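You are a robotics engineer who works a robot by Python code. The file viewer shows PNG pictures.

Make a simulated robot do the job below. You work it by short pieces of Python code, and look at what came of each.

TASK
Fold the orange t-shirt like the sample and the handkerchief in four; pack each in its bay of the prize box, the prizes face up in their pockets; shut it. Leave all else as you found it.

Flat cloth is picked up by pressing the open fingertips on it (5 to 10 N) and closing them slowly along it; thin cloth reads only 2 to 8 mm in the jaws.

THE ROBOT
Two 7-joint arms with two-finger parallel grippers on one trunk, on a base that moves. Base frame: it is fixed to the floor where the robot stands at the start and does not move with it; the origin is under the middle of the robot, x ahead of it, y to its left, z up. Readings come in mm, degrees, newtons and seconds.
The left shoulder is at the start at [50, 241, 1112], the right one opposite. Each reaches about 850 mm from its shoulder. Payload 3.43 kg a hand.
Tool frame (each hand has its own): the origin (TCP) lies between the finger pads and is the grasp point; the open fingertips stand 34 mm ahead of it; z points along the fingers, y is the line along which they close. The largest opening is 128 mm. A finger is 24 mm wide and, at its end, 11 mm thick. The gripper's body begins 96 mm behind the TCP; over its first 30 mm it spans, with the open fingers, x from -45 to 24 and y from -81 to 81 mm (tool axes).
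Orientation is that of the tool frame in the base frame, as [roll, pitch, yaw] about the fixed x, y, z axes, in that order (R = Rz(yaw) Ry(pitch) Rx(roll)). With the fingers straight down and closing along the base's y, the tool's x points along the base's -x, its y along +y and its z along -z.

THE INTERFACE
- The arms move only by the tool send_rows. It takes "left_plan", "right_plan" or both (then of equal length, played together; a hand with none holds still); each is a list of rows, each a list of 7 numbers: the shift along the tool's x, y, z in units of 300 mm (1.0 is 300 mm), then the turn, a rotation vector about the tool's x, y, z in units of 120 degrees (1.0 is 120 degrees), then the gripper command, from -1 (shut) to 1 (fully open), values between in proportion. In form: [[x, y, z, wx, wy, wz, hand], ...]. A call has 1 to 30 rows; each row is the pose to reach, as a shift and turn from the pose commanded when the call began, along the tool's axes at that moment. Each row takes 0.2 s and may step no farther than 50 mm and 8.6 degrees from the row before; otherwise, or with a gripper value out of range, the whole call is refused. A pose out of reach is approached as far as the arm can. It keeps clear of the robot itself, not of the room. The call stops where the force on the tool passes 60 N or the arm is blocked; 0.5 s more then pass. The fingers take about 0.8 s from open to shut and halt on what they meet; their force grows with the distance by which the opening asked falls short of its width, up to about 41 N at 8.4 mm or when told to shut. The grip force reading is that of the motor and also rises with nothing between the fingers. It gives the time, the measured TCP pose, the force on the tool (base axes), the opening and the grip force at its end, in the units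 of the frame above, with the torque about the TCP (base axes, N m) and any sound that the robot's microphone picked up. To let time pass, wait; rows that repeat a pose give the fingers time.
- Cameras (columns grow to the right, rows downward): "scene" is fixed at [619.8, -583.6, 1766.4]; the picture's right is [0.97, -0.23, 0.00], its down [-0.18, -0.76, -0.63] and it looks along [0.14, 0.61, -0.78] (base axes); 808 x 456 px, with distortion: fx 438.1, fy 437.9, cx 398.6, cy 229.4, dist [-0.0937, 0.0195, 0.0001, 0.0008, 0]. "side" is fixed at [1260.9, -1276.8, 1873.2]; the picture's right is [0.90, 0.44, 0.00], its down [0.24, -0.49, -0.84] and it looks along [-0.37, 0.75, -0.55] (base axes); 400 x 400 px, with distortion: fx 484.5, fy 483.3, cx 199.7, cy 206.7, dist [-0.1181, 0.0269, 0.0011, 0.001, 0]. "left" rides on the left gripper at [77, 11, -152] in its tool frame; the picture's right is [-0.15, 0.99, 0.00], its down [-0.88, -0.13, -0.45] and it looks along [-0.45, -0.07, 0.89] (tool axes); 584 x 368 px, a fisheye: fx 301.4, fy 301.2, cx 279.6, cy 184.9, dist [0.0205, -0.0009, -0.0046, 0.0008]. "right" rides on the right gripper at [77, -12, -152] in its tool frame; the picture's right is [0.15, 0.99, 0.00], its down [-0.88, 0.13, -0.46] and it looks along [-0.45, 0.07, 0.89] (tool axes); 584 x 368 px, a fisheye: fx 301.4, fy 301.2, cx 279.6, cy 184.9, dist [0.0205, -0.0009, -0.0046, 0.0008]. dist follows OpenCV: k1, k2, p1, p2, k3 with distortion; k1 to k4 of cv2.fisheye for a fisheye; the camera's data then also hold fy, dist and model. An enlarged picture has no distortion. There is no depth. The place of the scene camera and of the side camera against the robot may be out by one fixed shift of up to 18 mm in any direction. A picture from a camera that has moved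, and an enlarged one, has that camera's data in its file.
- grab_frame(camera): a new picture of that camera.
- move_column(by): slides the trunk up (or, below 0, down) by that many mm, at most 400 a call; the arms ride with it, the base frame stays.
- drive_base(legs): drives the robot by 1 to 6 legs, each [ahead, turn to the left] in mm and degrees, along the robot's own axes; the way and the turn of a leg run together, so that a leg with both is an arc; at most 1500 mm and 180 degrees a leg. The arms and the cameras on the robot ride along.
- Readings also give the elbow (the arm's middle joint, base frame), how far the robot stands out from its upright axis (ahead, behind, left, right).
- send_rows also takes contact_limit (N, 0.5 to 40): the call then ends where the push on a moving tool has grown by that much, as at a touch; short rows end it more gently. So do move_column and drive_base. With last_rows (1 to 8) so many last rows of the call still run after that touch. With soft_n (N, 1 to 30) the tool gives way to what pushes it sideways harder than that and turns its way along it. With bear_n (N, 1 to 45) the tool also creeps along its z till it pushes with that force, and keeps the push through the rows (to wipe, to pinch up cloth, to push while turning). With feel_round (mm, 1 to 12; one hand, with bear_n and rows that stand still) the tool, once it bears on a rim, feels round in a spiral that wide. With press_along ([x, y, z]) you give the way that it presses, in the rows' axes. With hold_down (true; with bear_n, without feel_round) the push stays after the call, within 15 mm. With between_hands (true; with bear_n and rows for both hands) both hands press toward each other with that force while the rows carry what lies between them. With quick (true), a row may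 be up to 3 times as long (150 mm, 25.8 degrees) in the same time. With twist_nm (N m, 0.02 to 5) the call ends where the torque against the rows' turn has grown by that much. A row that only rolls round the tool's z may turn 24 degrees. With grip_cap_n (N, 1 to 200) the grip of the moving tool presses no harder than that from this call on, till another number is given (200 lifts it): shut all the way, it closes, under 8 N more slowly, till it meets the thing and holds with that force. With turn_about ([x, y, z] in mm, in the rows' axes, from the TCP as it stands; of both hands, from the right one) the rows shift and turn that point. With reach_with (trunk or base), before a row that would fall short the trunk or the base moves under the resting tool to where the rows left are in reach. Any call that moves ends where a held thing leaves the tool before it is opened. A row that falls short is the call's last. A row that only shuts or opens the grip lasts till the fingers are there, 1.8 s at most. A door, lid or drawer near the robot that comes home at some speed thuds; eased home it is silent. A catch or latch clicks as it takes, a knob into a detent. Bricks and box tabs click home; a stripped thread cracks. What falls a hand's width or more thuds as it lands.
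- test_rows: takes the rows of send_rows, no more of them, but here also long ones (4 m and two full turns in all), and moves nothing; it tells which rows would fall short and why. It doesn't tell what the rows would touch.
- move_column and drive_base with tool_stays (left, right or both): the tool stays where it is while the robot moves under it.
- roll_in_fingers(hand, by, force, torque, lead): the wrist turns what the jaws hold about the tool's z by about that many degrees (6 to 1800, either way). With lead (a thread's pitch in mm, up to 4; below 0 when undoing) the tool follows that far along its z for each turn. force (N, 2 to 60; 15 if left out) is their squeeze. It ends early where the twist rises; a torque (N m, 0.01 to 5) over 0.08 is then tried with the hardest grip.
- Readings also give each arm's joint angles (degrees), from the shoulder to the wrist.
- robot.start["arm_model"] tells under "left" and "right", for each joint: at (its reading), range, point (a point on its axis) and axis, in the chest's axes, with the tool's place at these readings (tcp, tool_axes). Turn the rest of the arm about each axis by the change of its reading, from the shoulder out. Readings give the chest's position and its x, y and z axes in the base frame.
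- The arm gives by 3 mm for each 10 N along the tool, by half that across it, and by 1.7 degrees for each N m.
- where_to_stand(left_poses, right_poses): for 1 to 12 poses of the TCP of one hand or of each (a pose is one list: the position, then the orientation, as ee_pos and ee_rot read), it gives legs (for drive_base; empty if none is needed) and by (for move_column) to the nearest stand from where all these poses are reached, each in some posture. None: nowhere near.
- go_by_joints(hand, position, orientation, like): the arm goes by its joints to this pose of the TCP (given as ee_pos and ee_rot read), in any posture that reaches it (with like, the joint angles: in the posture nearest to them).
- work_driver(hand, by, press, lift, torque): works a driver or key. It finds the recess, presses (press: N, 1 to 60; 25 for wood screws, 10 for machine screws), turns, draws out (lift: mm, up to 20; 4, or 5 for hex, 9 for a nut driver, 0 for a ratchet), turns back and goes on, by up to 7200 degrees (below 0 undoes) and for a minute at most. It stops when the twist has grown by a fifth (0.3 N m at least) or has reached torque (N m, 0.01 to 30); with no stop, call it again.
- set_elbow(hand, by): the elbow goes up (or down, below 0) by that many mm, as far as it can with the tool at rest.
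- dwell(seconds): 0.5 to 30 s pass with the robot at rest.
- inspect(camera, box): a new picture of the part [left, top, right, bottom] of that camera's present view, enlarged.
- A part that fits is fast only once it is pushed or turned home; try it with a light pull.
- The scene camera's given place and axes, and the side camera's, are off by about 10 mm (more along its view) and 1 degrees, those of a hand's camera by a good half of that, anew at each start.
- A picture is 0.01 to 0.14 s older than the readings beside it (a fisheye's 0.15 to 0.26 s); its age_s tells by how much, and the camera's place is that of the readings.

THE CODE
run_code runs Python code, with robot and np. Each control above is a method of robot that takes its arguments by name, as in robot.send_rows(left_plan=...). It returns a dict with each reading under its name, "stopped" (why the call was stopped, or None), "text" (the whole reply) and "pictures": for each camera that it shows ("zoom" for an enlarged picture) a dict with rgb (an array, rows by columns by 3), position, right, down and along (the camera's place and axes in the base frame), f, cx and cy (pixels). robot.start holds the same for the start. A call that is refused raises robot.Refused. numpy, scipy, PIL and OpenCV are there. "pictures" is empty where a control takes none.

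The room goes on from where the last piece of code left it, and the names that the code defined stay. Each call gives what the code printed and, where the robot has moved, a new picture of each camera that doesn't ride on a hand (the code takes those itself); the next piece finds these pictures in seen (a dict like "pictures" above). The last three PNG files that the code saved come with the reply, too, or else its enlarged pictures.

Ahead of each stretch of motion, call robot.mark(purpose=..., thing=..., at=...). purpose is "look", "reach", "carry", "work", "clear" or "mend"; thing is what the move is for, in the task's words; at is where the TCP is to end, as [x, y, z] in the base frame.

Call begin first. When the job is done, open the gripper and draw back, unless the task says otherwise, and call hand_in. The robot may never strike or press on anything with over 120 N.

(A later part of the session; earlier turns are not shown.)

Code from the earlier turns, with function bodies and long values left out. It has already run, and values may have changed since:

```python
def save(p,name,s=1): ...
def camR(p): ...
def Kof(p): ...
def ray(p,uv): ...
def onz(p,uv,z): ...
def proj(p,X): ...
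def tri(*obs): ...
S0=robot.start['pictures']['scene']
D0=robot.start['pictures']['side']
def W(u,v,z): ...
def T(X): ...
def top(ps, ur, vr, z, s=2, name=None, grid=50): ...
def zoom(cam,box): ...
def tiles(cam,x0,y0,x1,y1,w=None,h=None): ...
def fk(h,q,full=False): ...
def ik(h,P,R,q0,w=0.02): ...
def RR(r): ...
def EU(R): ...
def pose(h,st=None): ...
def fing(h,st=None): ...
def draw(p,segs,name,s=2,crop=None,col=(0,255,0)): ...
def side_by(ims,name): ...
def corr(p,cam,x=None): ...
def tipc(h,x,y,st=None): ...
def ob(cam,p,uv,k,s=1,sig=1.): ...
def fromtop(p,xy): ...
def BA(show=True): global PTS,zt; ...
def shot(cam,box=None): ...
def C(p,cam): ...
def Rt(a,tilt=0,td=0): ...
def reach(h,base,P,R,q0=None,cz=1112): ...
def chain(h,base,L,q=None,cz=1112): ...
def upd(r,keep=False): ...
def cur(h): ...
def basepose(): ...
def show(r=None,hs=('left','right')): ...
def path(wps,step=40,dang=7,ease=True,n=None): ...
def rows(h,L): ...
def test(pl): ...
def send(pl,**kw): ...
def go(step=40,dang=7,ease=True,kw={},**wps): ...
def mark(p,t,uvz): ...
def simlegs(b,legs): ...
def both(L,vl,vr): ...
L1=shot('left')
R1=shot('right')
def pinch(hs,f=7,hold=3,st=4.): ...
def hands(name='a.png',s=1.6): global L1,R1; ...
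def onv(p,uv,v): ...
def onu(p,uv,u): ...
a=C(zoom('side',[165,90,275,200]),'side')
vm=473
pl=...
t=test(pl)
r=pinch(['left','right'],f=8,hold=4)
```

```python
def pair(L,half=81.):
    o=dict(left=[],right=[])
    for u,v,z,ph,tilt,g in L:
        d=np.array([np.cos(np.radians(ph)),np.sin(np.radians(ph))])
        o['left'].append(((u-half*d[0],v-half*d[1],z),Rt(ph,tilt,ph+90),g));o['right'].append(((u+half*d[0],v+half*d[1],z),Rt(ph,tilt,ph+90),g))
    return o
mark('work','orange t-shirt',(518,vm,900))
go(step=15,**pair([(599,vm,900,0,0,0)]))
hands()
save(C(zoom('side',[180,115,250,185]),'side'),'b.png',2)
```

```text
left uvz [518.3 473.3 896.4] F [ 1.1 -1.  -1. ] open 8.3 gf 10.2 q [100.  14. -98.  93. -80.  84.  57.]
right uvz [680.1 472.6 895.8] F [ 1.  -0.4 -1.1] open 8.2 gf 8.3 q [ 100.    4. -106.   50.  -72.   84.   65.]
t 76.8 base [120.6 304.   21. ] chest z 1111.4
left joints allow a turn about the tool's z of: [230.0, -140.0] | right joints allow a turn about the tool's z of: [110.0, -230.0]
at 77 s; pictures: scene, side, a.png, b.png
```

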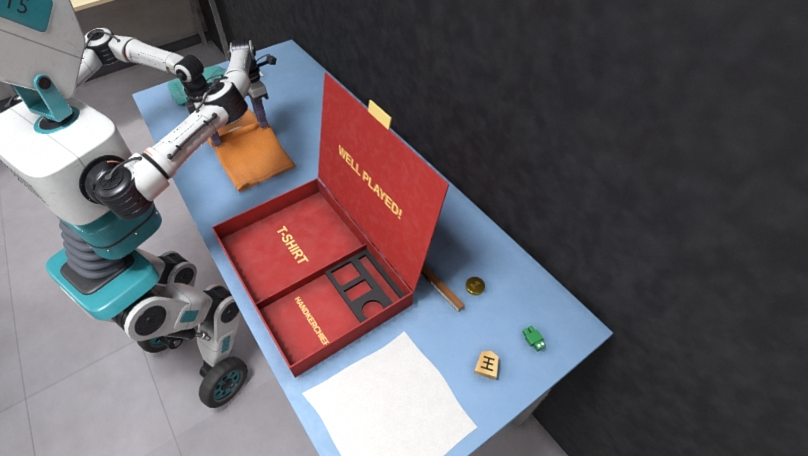

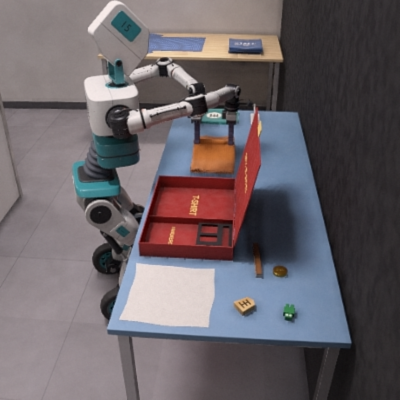

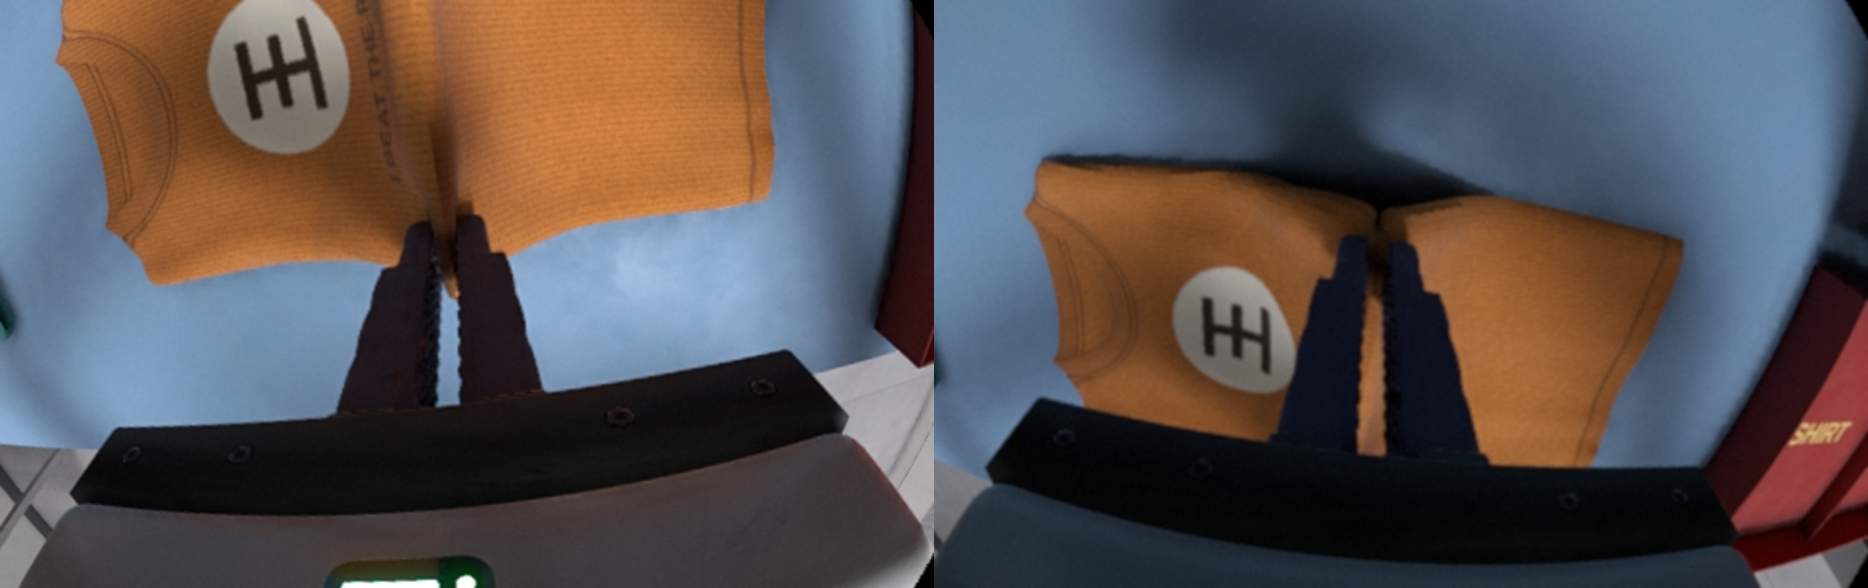

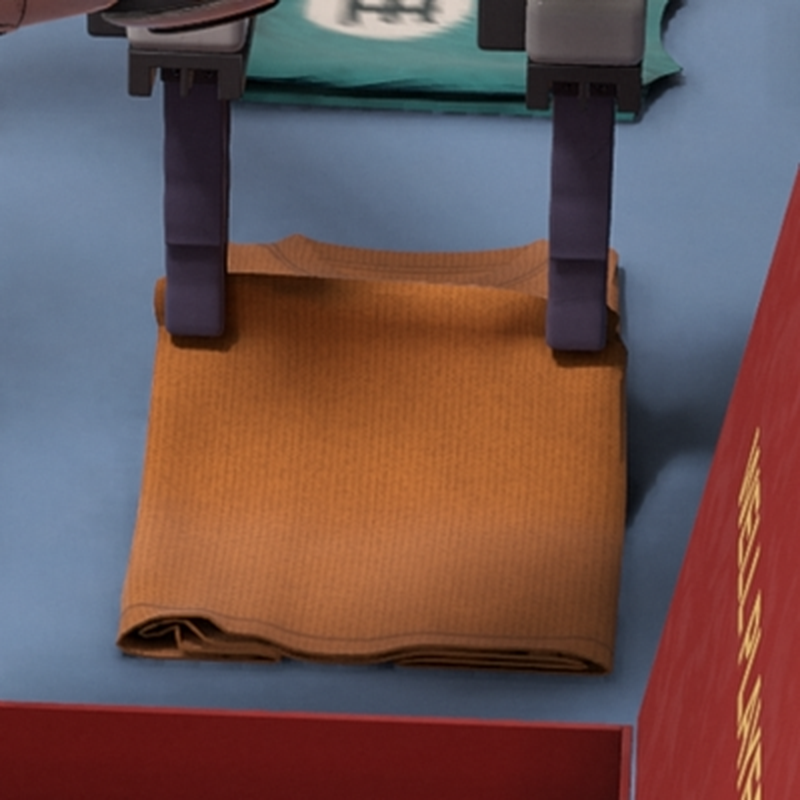

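```python
mark('work','orange t-shirt',(520,500,1150))
r=upd(robot.move_column(by=105));show(r)
pl=path(pair([(597,vm,1075,0,0,0),(590,465,1130,-12,4,0),(570,440,1155,-40,10,0)]),step=22,dang=4)
t=test(pl)
if 'every row' in t['text']:
    r=send(pl);show(r)
hands()
save(C(zoom('side',[160,60,280,190]),'side'),'b.png',2)
save(C(zoom('scene',[150,20,350,200]),'scene'),'c.png',1.4)
```

```text
left uvz [ 518.7  473.4 1000.7] F [-0.2  0.4 -0.6] open 8.3 gf 10.3 q [100.  14. -99.  93. -80.  84.  57.]
right uvz [680.6 473.1 999.3] F [-1.5  1.  -0.9] open 8.2 gf 8.2 q [ 100.    3. -107.   50.  -72.   84.   65.]
t 78.8 base [120.6 304.   21. ] chest z 1216.1
16 rows: every row is in reach
left uvz [ 507.3  491.9 1155.8] F [ 0.   0.1 -1.5] open 8.2 gf 9.9 q [114.  15. -86.  94. -76. 101.  18.]
right uvz [ 631.6  388.7 1155.6] F [-0.2  1.6 -1.1] open 8.1 gf 7.2 q [ 121.   27. -103.   86.  -67.   85.  118.]
t 82.7 base [120.6 304.   21. ] chest z 1216.1
left joints allow a turn about the tool's z of: [190.0, -190.0] | right joints allow a turn about the tool's z of: [70.0, -290.0]
at 83 s; pictures: scene, side, a.png, b.png, c.png
```

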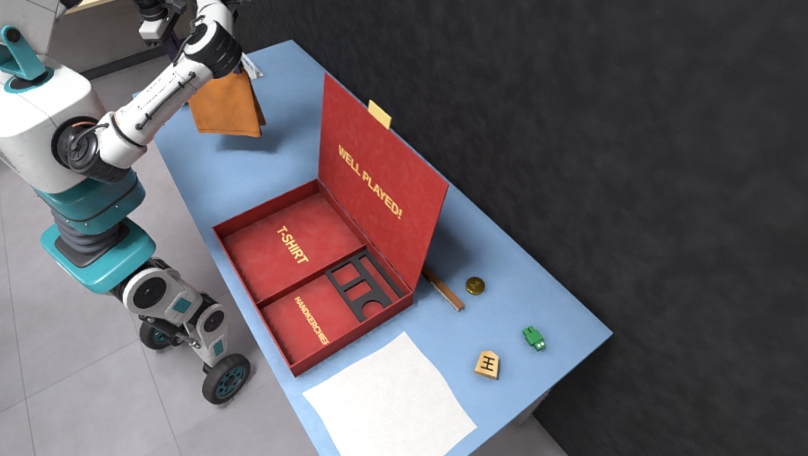

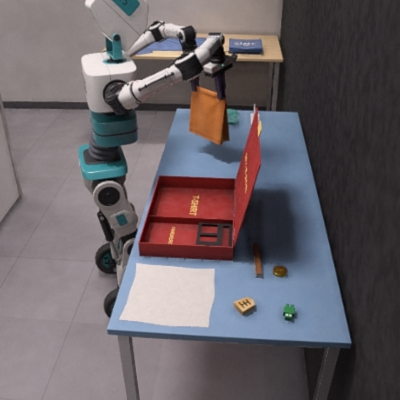

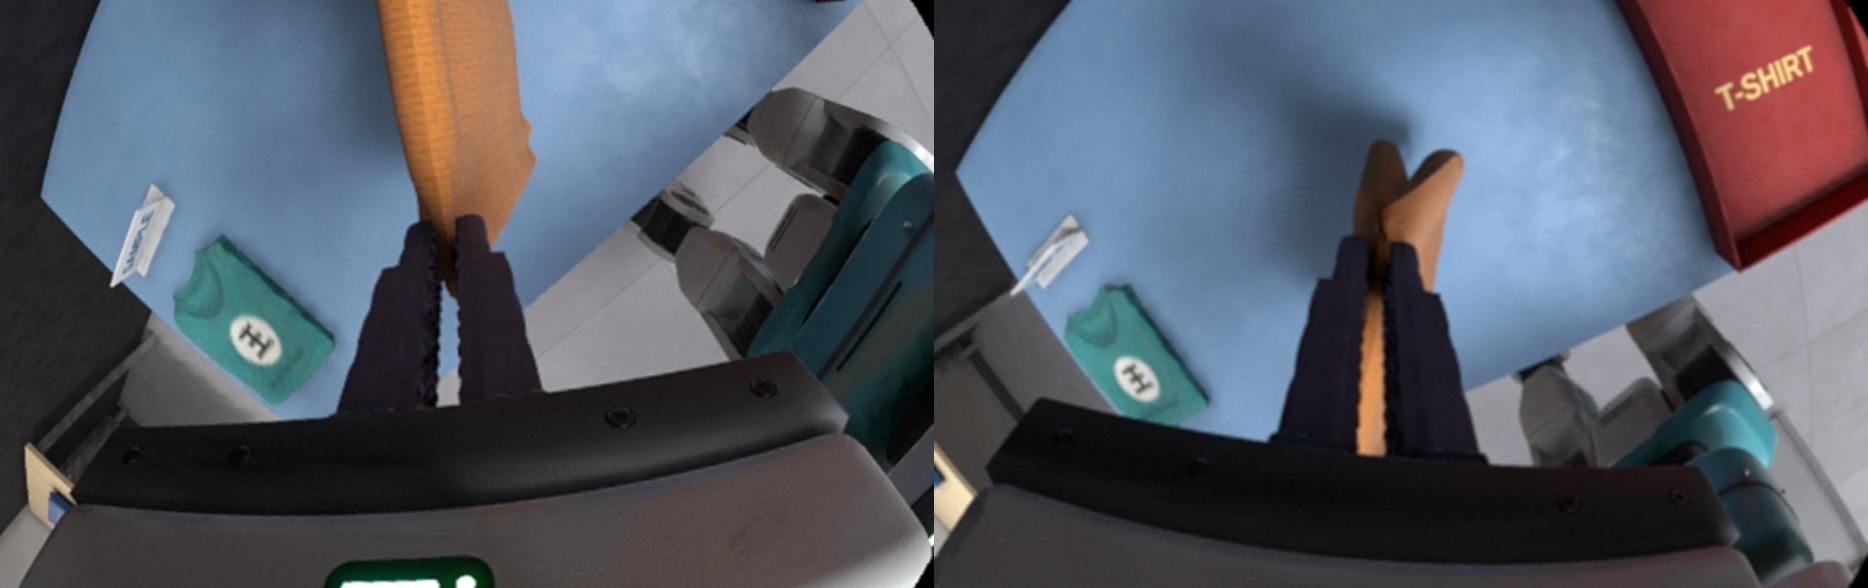

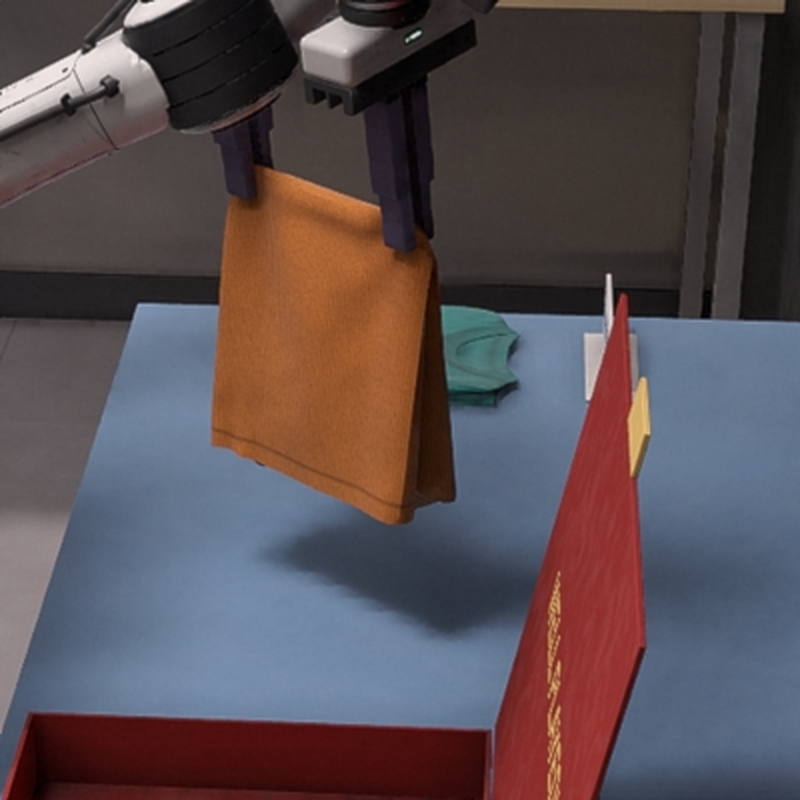

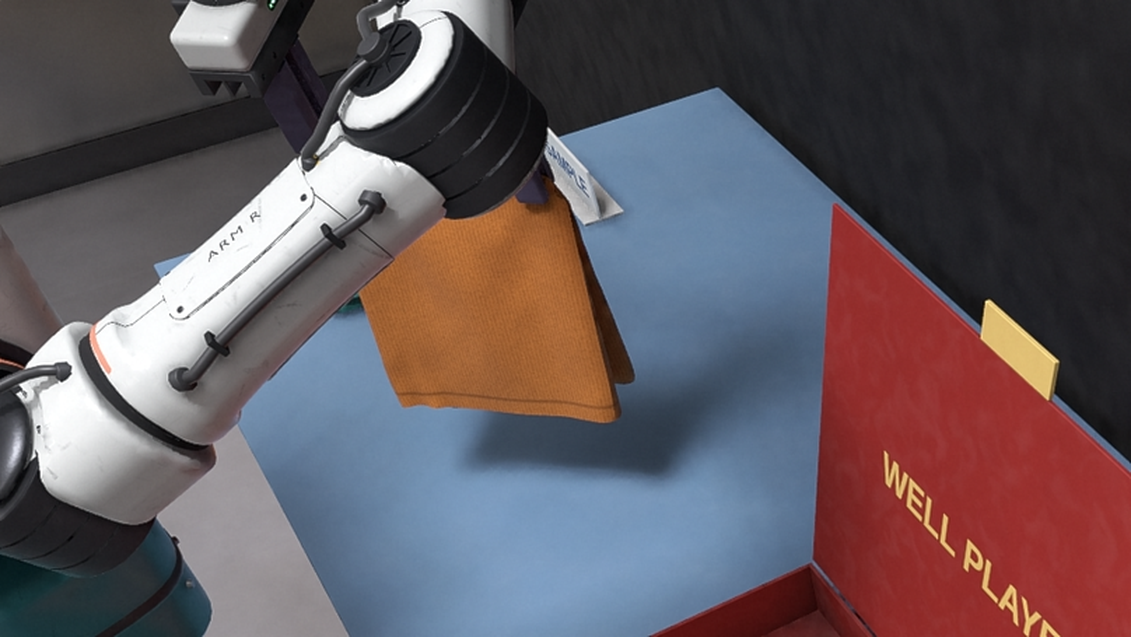

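```python
a=C(zoom('side',[160,60,280,190]),'side');b=C(zoom('scene',[150,20,350,200]),'scene')
for n,p,q in (('hem right',(408,521),(618,420)),('hem left',(213,445),(402,406)),('neck right',(455,500),(633,381))):
    X,e=tri((a,np.array(p)/2),(b,np.array(q)/1.4));print(n,T(X),e)
ZT=799.5
Sb_=[C(p,'scene') for p in [S0]+tiles('scene',195,165,420,385)]
Db_=[C(p,'side') for p in [D0]+tiles('side',130,165,240,265)]
top(Sb_,(360,740),(-370,170),860,2.2,'a.png');top(Db_,(360,740),(-370,170),860,2.2,'b.png')
```

```text
hem right [638.4 361.7 909.6] [3.2, 3.2]
hem left [480.1 486.6 912.8] [0.0, 0.0]
neck right [673.6 409.9 906.4] [2.1, 2.1]
at 83 s; pictures: a.png, b.png
```

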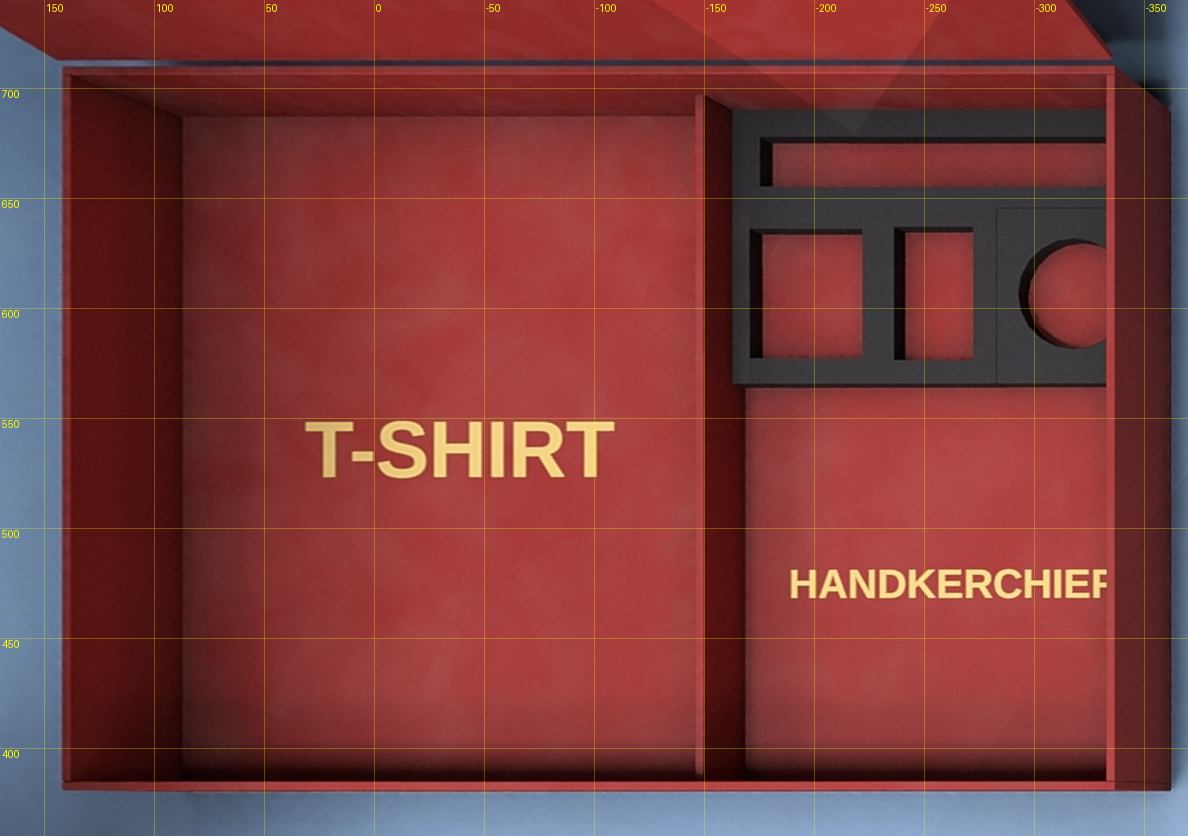

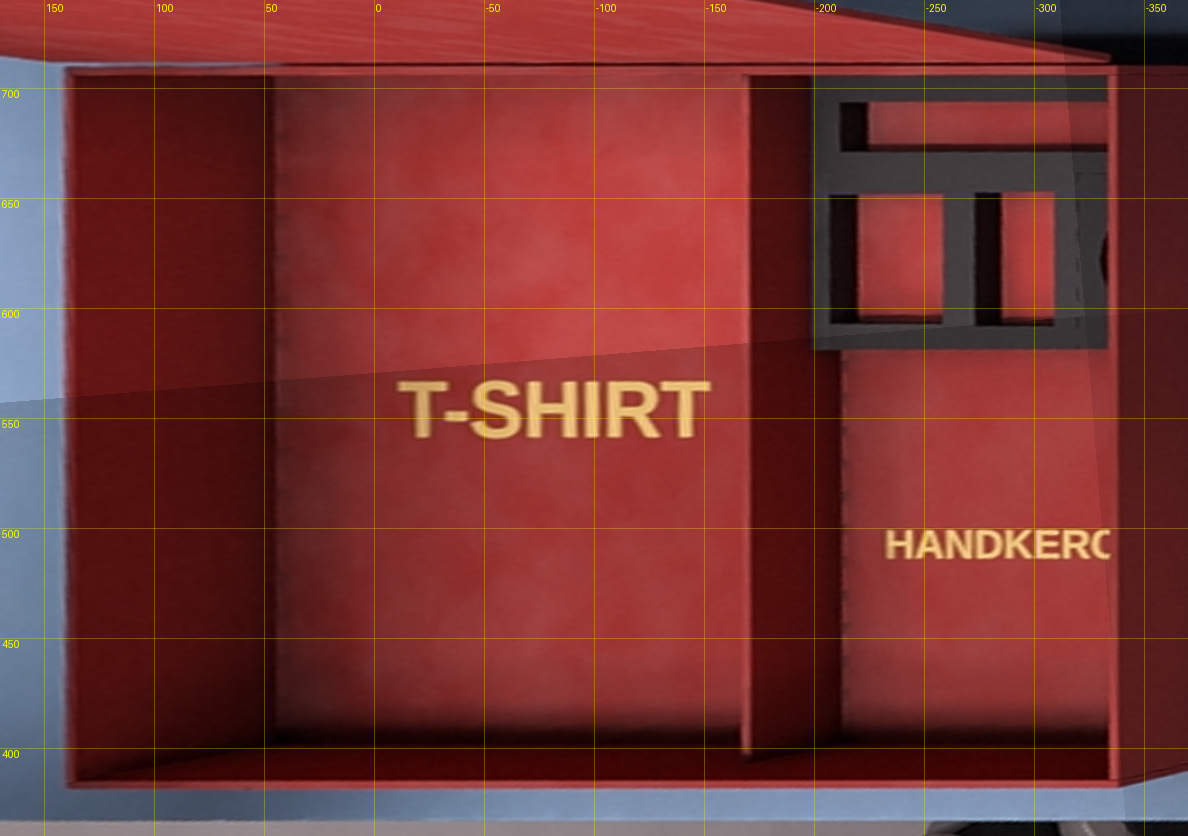

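```python
mark('carry','orange t-shirt',(541,163,1156))
r=upd(robot.drive_base(legs=[[0,-45]]));show(r)
def tips2tcp(u,z,t): return u-34*np.sin(np.radians(t)),z+34*np.cos(np.radians(t))
LAY=[(677,1040,15),(667,1012,15),(632,1009,15),(588,1000,15),(545,971,15),(509,936,15),(476,899,14),(450,857,13),(438,828,12)]
def laywp(L,v=5): return [(tips2tcp(u,z,t)[0],v,tips2tcp(u,z,t)[1],-90,t,0) for u,z,t in L]
pl=path(pair([(590,12,1140,-90,13,0)]+laywp(LAY)),step=20,dang=4)
t=test(pl)
```

```text
left uvz [ 525.2  161.8 1155.4] F [ 0.7  0.7 -0.2] open 8.1 gf 9.5 q [114.  15. -86.  94. -76. 101.  18.]
right uvz [ 539.9    1.  1156.3] F [ 0.1  0.3 -0.8] open 7.9 gf 6.6 q [ 121.   27. -103.   86.  -67.   85.  118.]
t 86.1 base [117.3 304.8 -24.2] chest z 1216.1
29 rows: every row is in reach
at 87 s; pictures: scene, side
```

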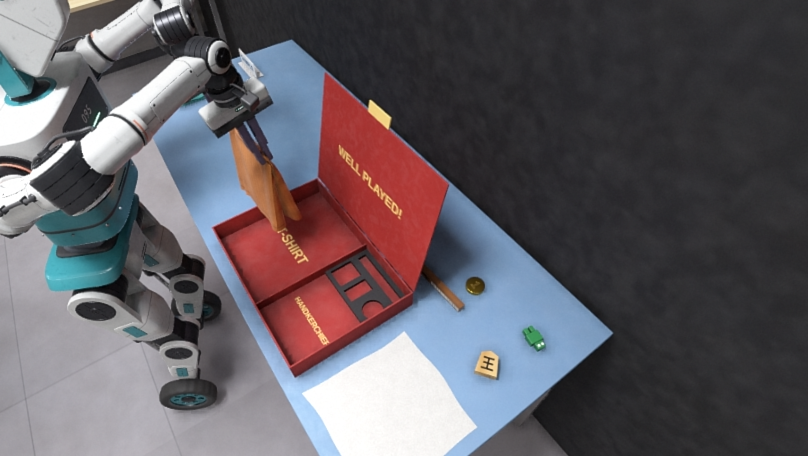

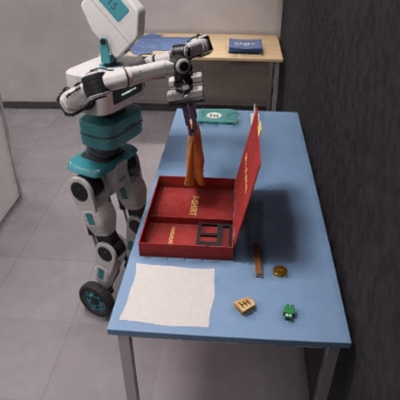

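```python
mark('carry','orange t-shirt',(660,86,1078))
pl=path(pair([(590,12,1140,-90,13,0)]+laywp([(668,1046,15)])),step=22,dang=4)
r=send(pl);show(r)
hands()
a=C(zoom('side',[170,100,270,230]),'side');b=C(zoom('scene',[230,110,400,270]),'scene')
save(a,'b.png',2.2);save(b,'c.png',1.6)
```

```text
left uvz [ 659.4   86.1 1078.7] F [ 0.5 -0.7  0.4] open 8.1 gf 9.0 q [104.   3. -95.  61. -91.  90.  -8.]
right uvz [ 659.3  -75.9 1078.7] F [ 0.6  1.  -2. ] open 7.9 gf 7.0 q [ 107.   17. -106.   56.  -74.   76.  102.]
t 89.6 base [117.3 304.9 -24.2] chest z 1216.1
left joints allow a turn about the tool's z of: [160.0, -180.0] | right joints allow a turn about the tool's z of: [70.0, -270.0]
at 91 s; pictures: scene, side, a.png, b.png, c.png
```

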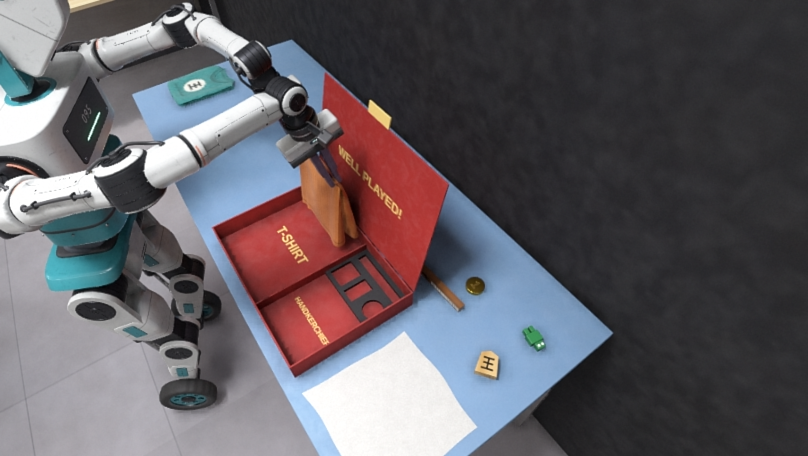

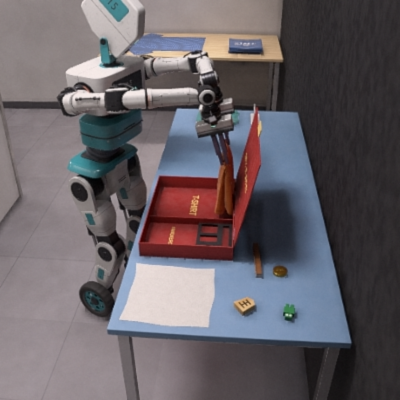

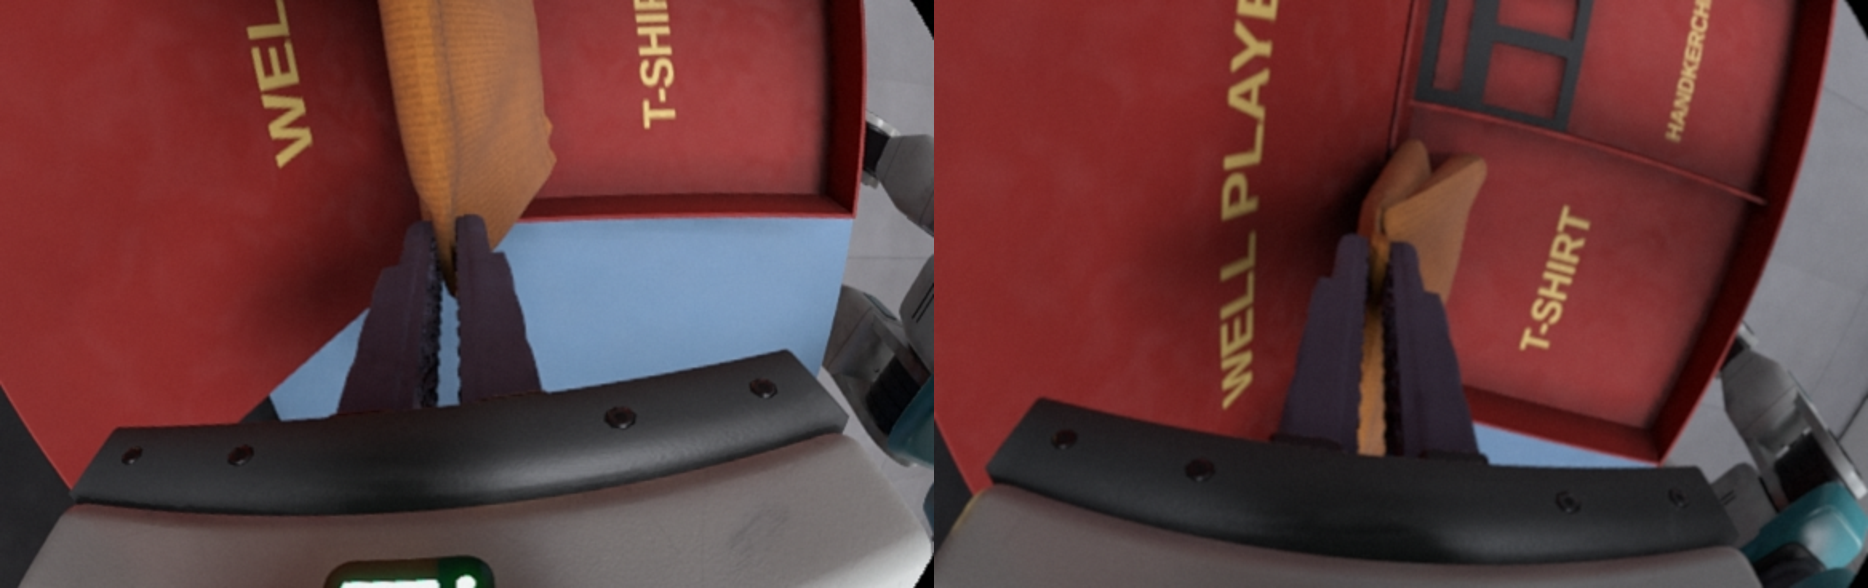

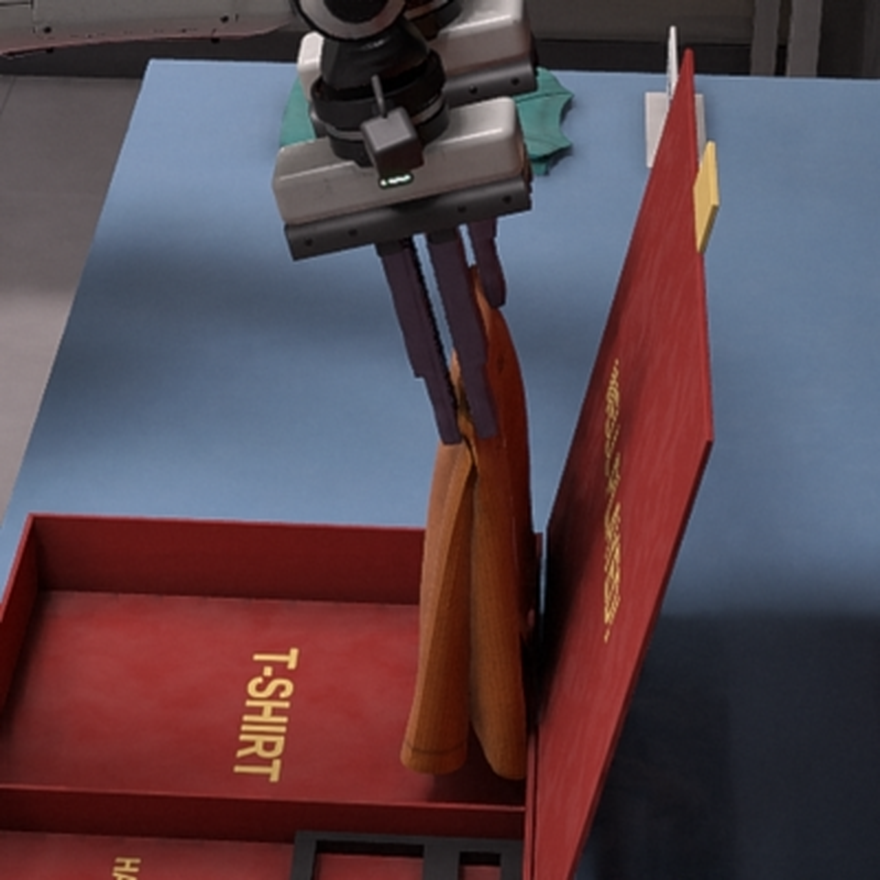

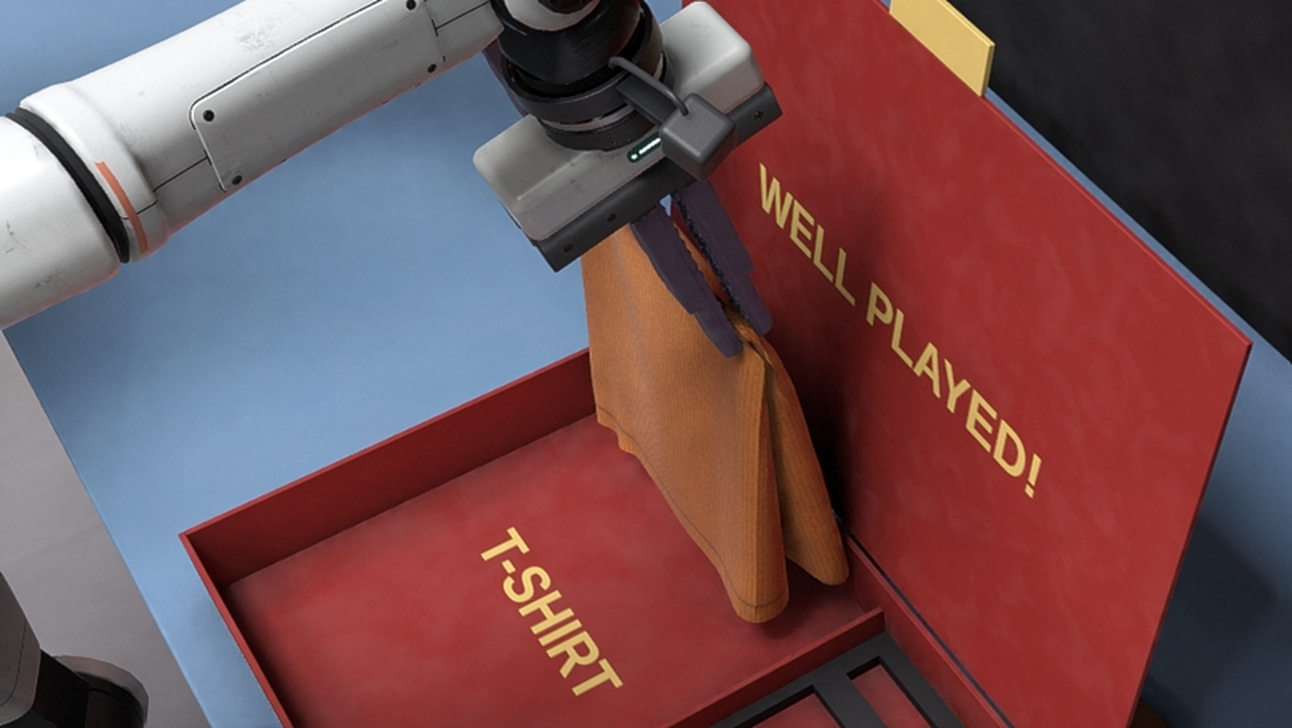

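```python
print(T(tri((a,(430/2.2,772/2.2)),(b,(757/1.6,622/1.6)))[0]),T(tri((a,(515/2.2,779/2.2)),(b,(836/1.6,585/1.6)))[0]))
mark('carry','orange t-shirt',(500,86,969))
pl=path(pair(laywp([(664,1014,15),(632,1008,15),(588,999,15),(545,971,15),(509,936,15)])),step=13,dang=4)
r=send(pl);show(r)
hands()
a=C(zoom('side',[150,125,260,245]),'side');b=C(zoom('scene',[205,150,385,300]),'scene')
save(a,'b.png',2.2);save(b,'c.png',1.6)
```

```text
[647.  -86.  822.8] [698.  -92.9 826.4]
left uvz [499.7  86.  969.2] F [ 1.8 -1.6  0.7] open 8.1 gf 9.1 q [  97.    1. -100.   91.  -97.   86.   25.]
right uvz [500.2 -75.4 969. ] F [ 1.1  0.7 -1.1] open 7.9 gf 7.2 q [ 108.   45. -117.  106.  -90.   61.  126.]
t 94.7 base [117.3 304.8 -24.2] chest z 1216.0
left joints allow a turn about the tool's z of: [190.0, -160.0] | right joints allow a turn about the tool's z of: [40.0, -290.0]
at 95 s; pictures: scene, side, a.png, b.png, c.png
```

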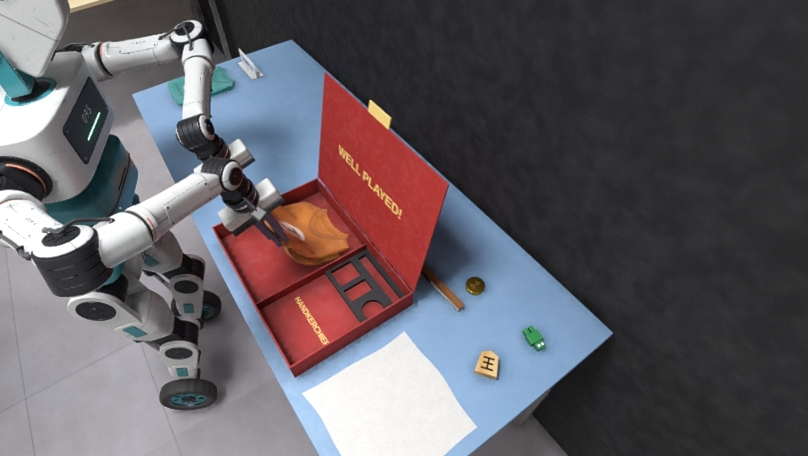

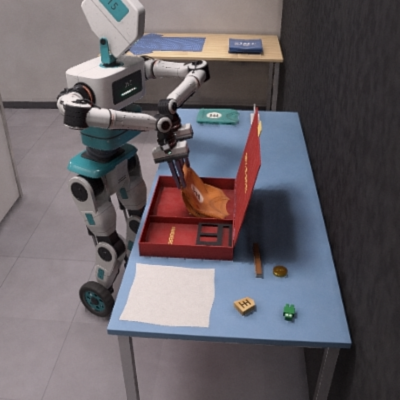

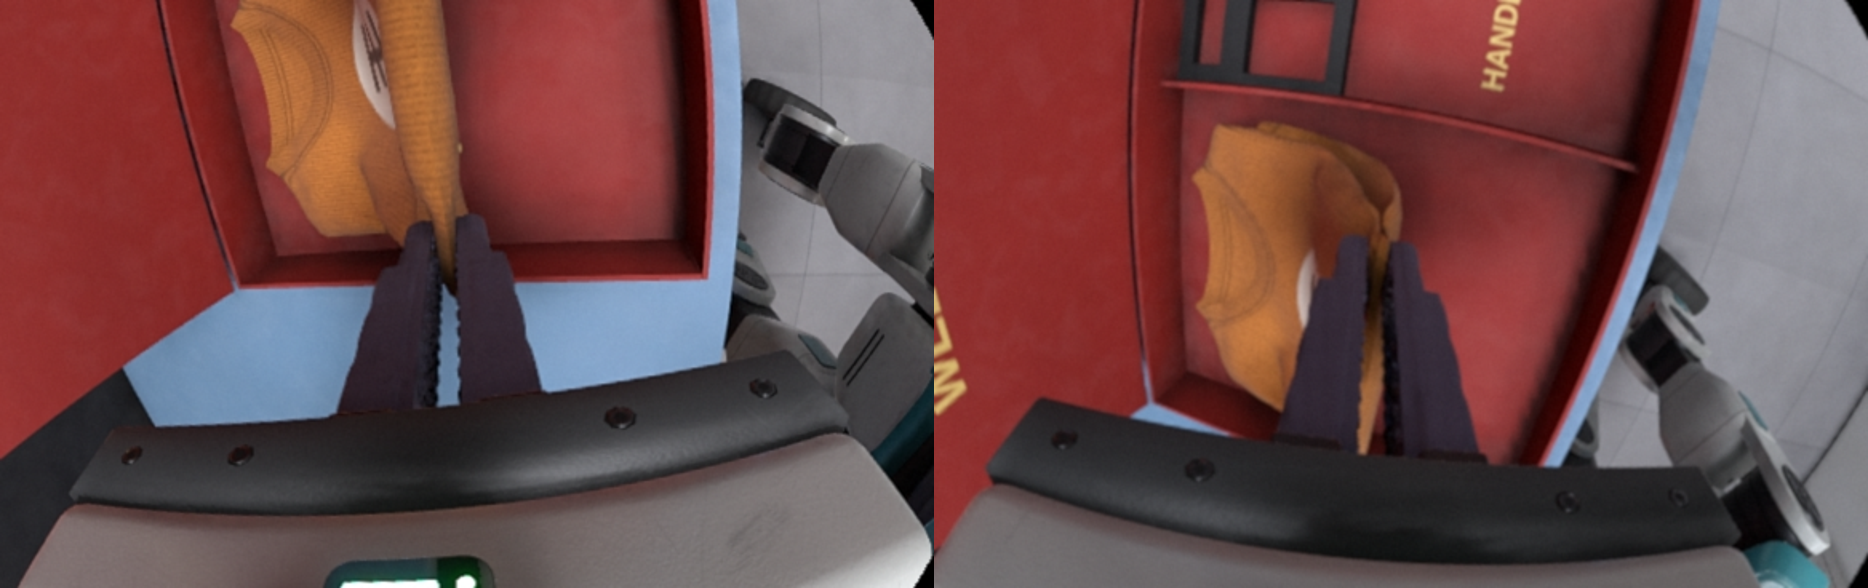

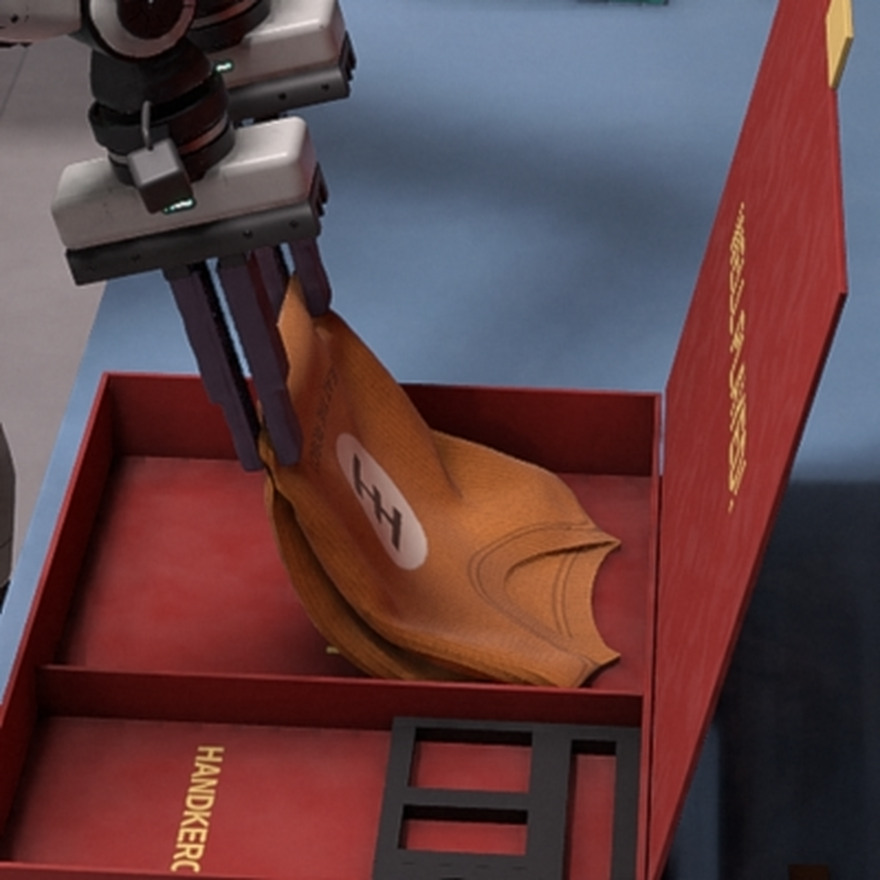

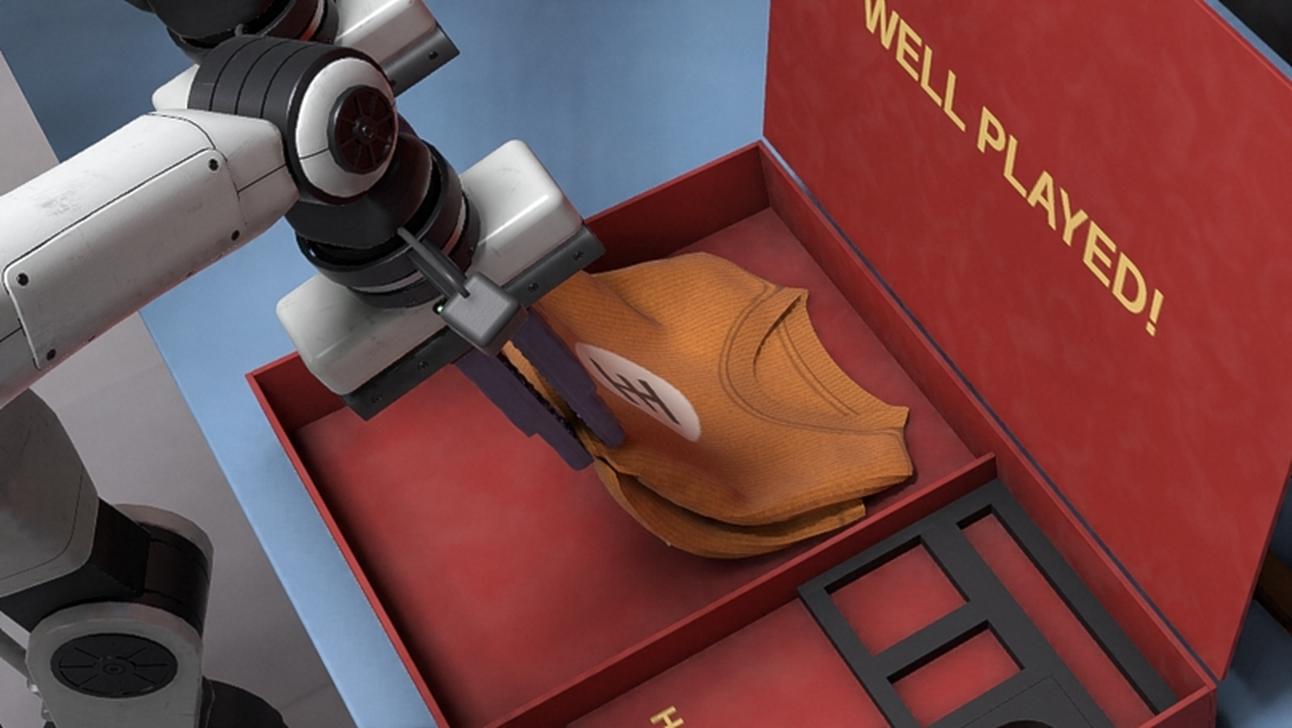

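```python
mark('carry','orange t-shirt',(428,86,862))
pl=path(pair(laywp([(472,899,15),(446,857,15),(436,829,15)])),step=13,dang=4)
t=test(pl)
if 'every row' in t['text']:
    r=send(pl);show(r)
hands()
a=C(zoom('side',[140,135,250,255]),'side');b=C(zoom('scene',[200,165,380,310]),'scene')
save(a,'b.png',2.2);save(b,'c.png',1.6)
```

```text
13 rows: every row is in reach
left uvz [426.7  85.5 861.4] F [1.3 0.5 0.7] open 8.1 gf 9.5 q [  86.   -8. -110.   92. -107.   80.   39.]
right uvz [427.7 -75.7 861.7] F [ 0.4 -0.1 -0.8] open 7.9 gf 7.5 q [  95.   54. -122.  116. -113.   53.  137.]
t 98.2 base [117.3 304.8 -24.2] chest z 1218.6
left joints allow a turn about the tool's z of: [210.0, -160.0] | right joints allow a turn about the tool's z of: [40.0, -310.0]
at 98 s; pictures: scene, side, a.png, b.png, c.png
```

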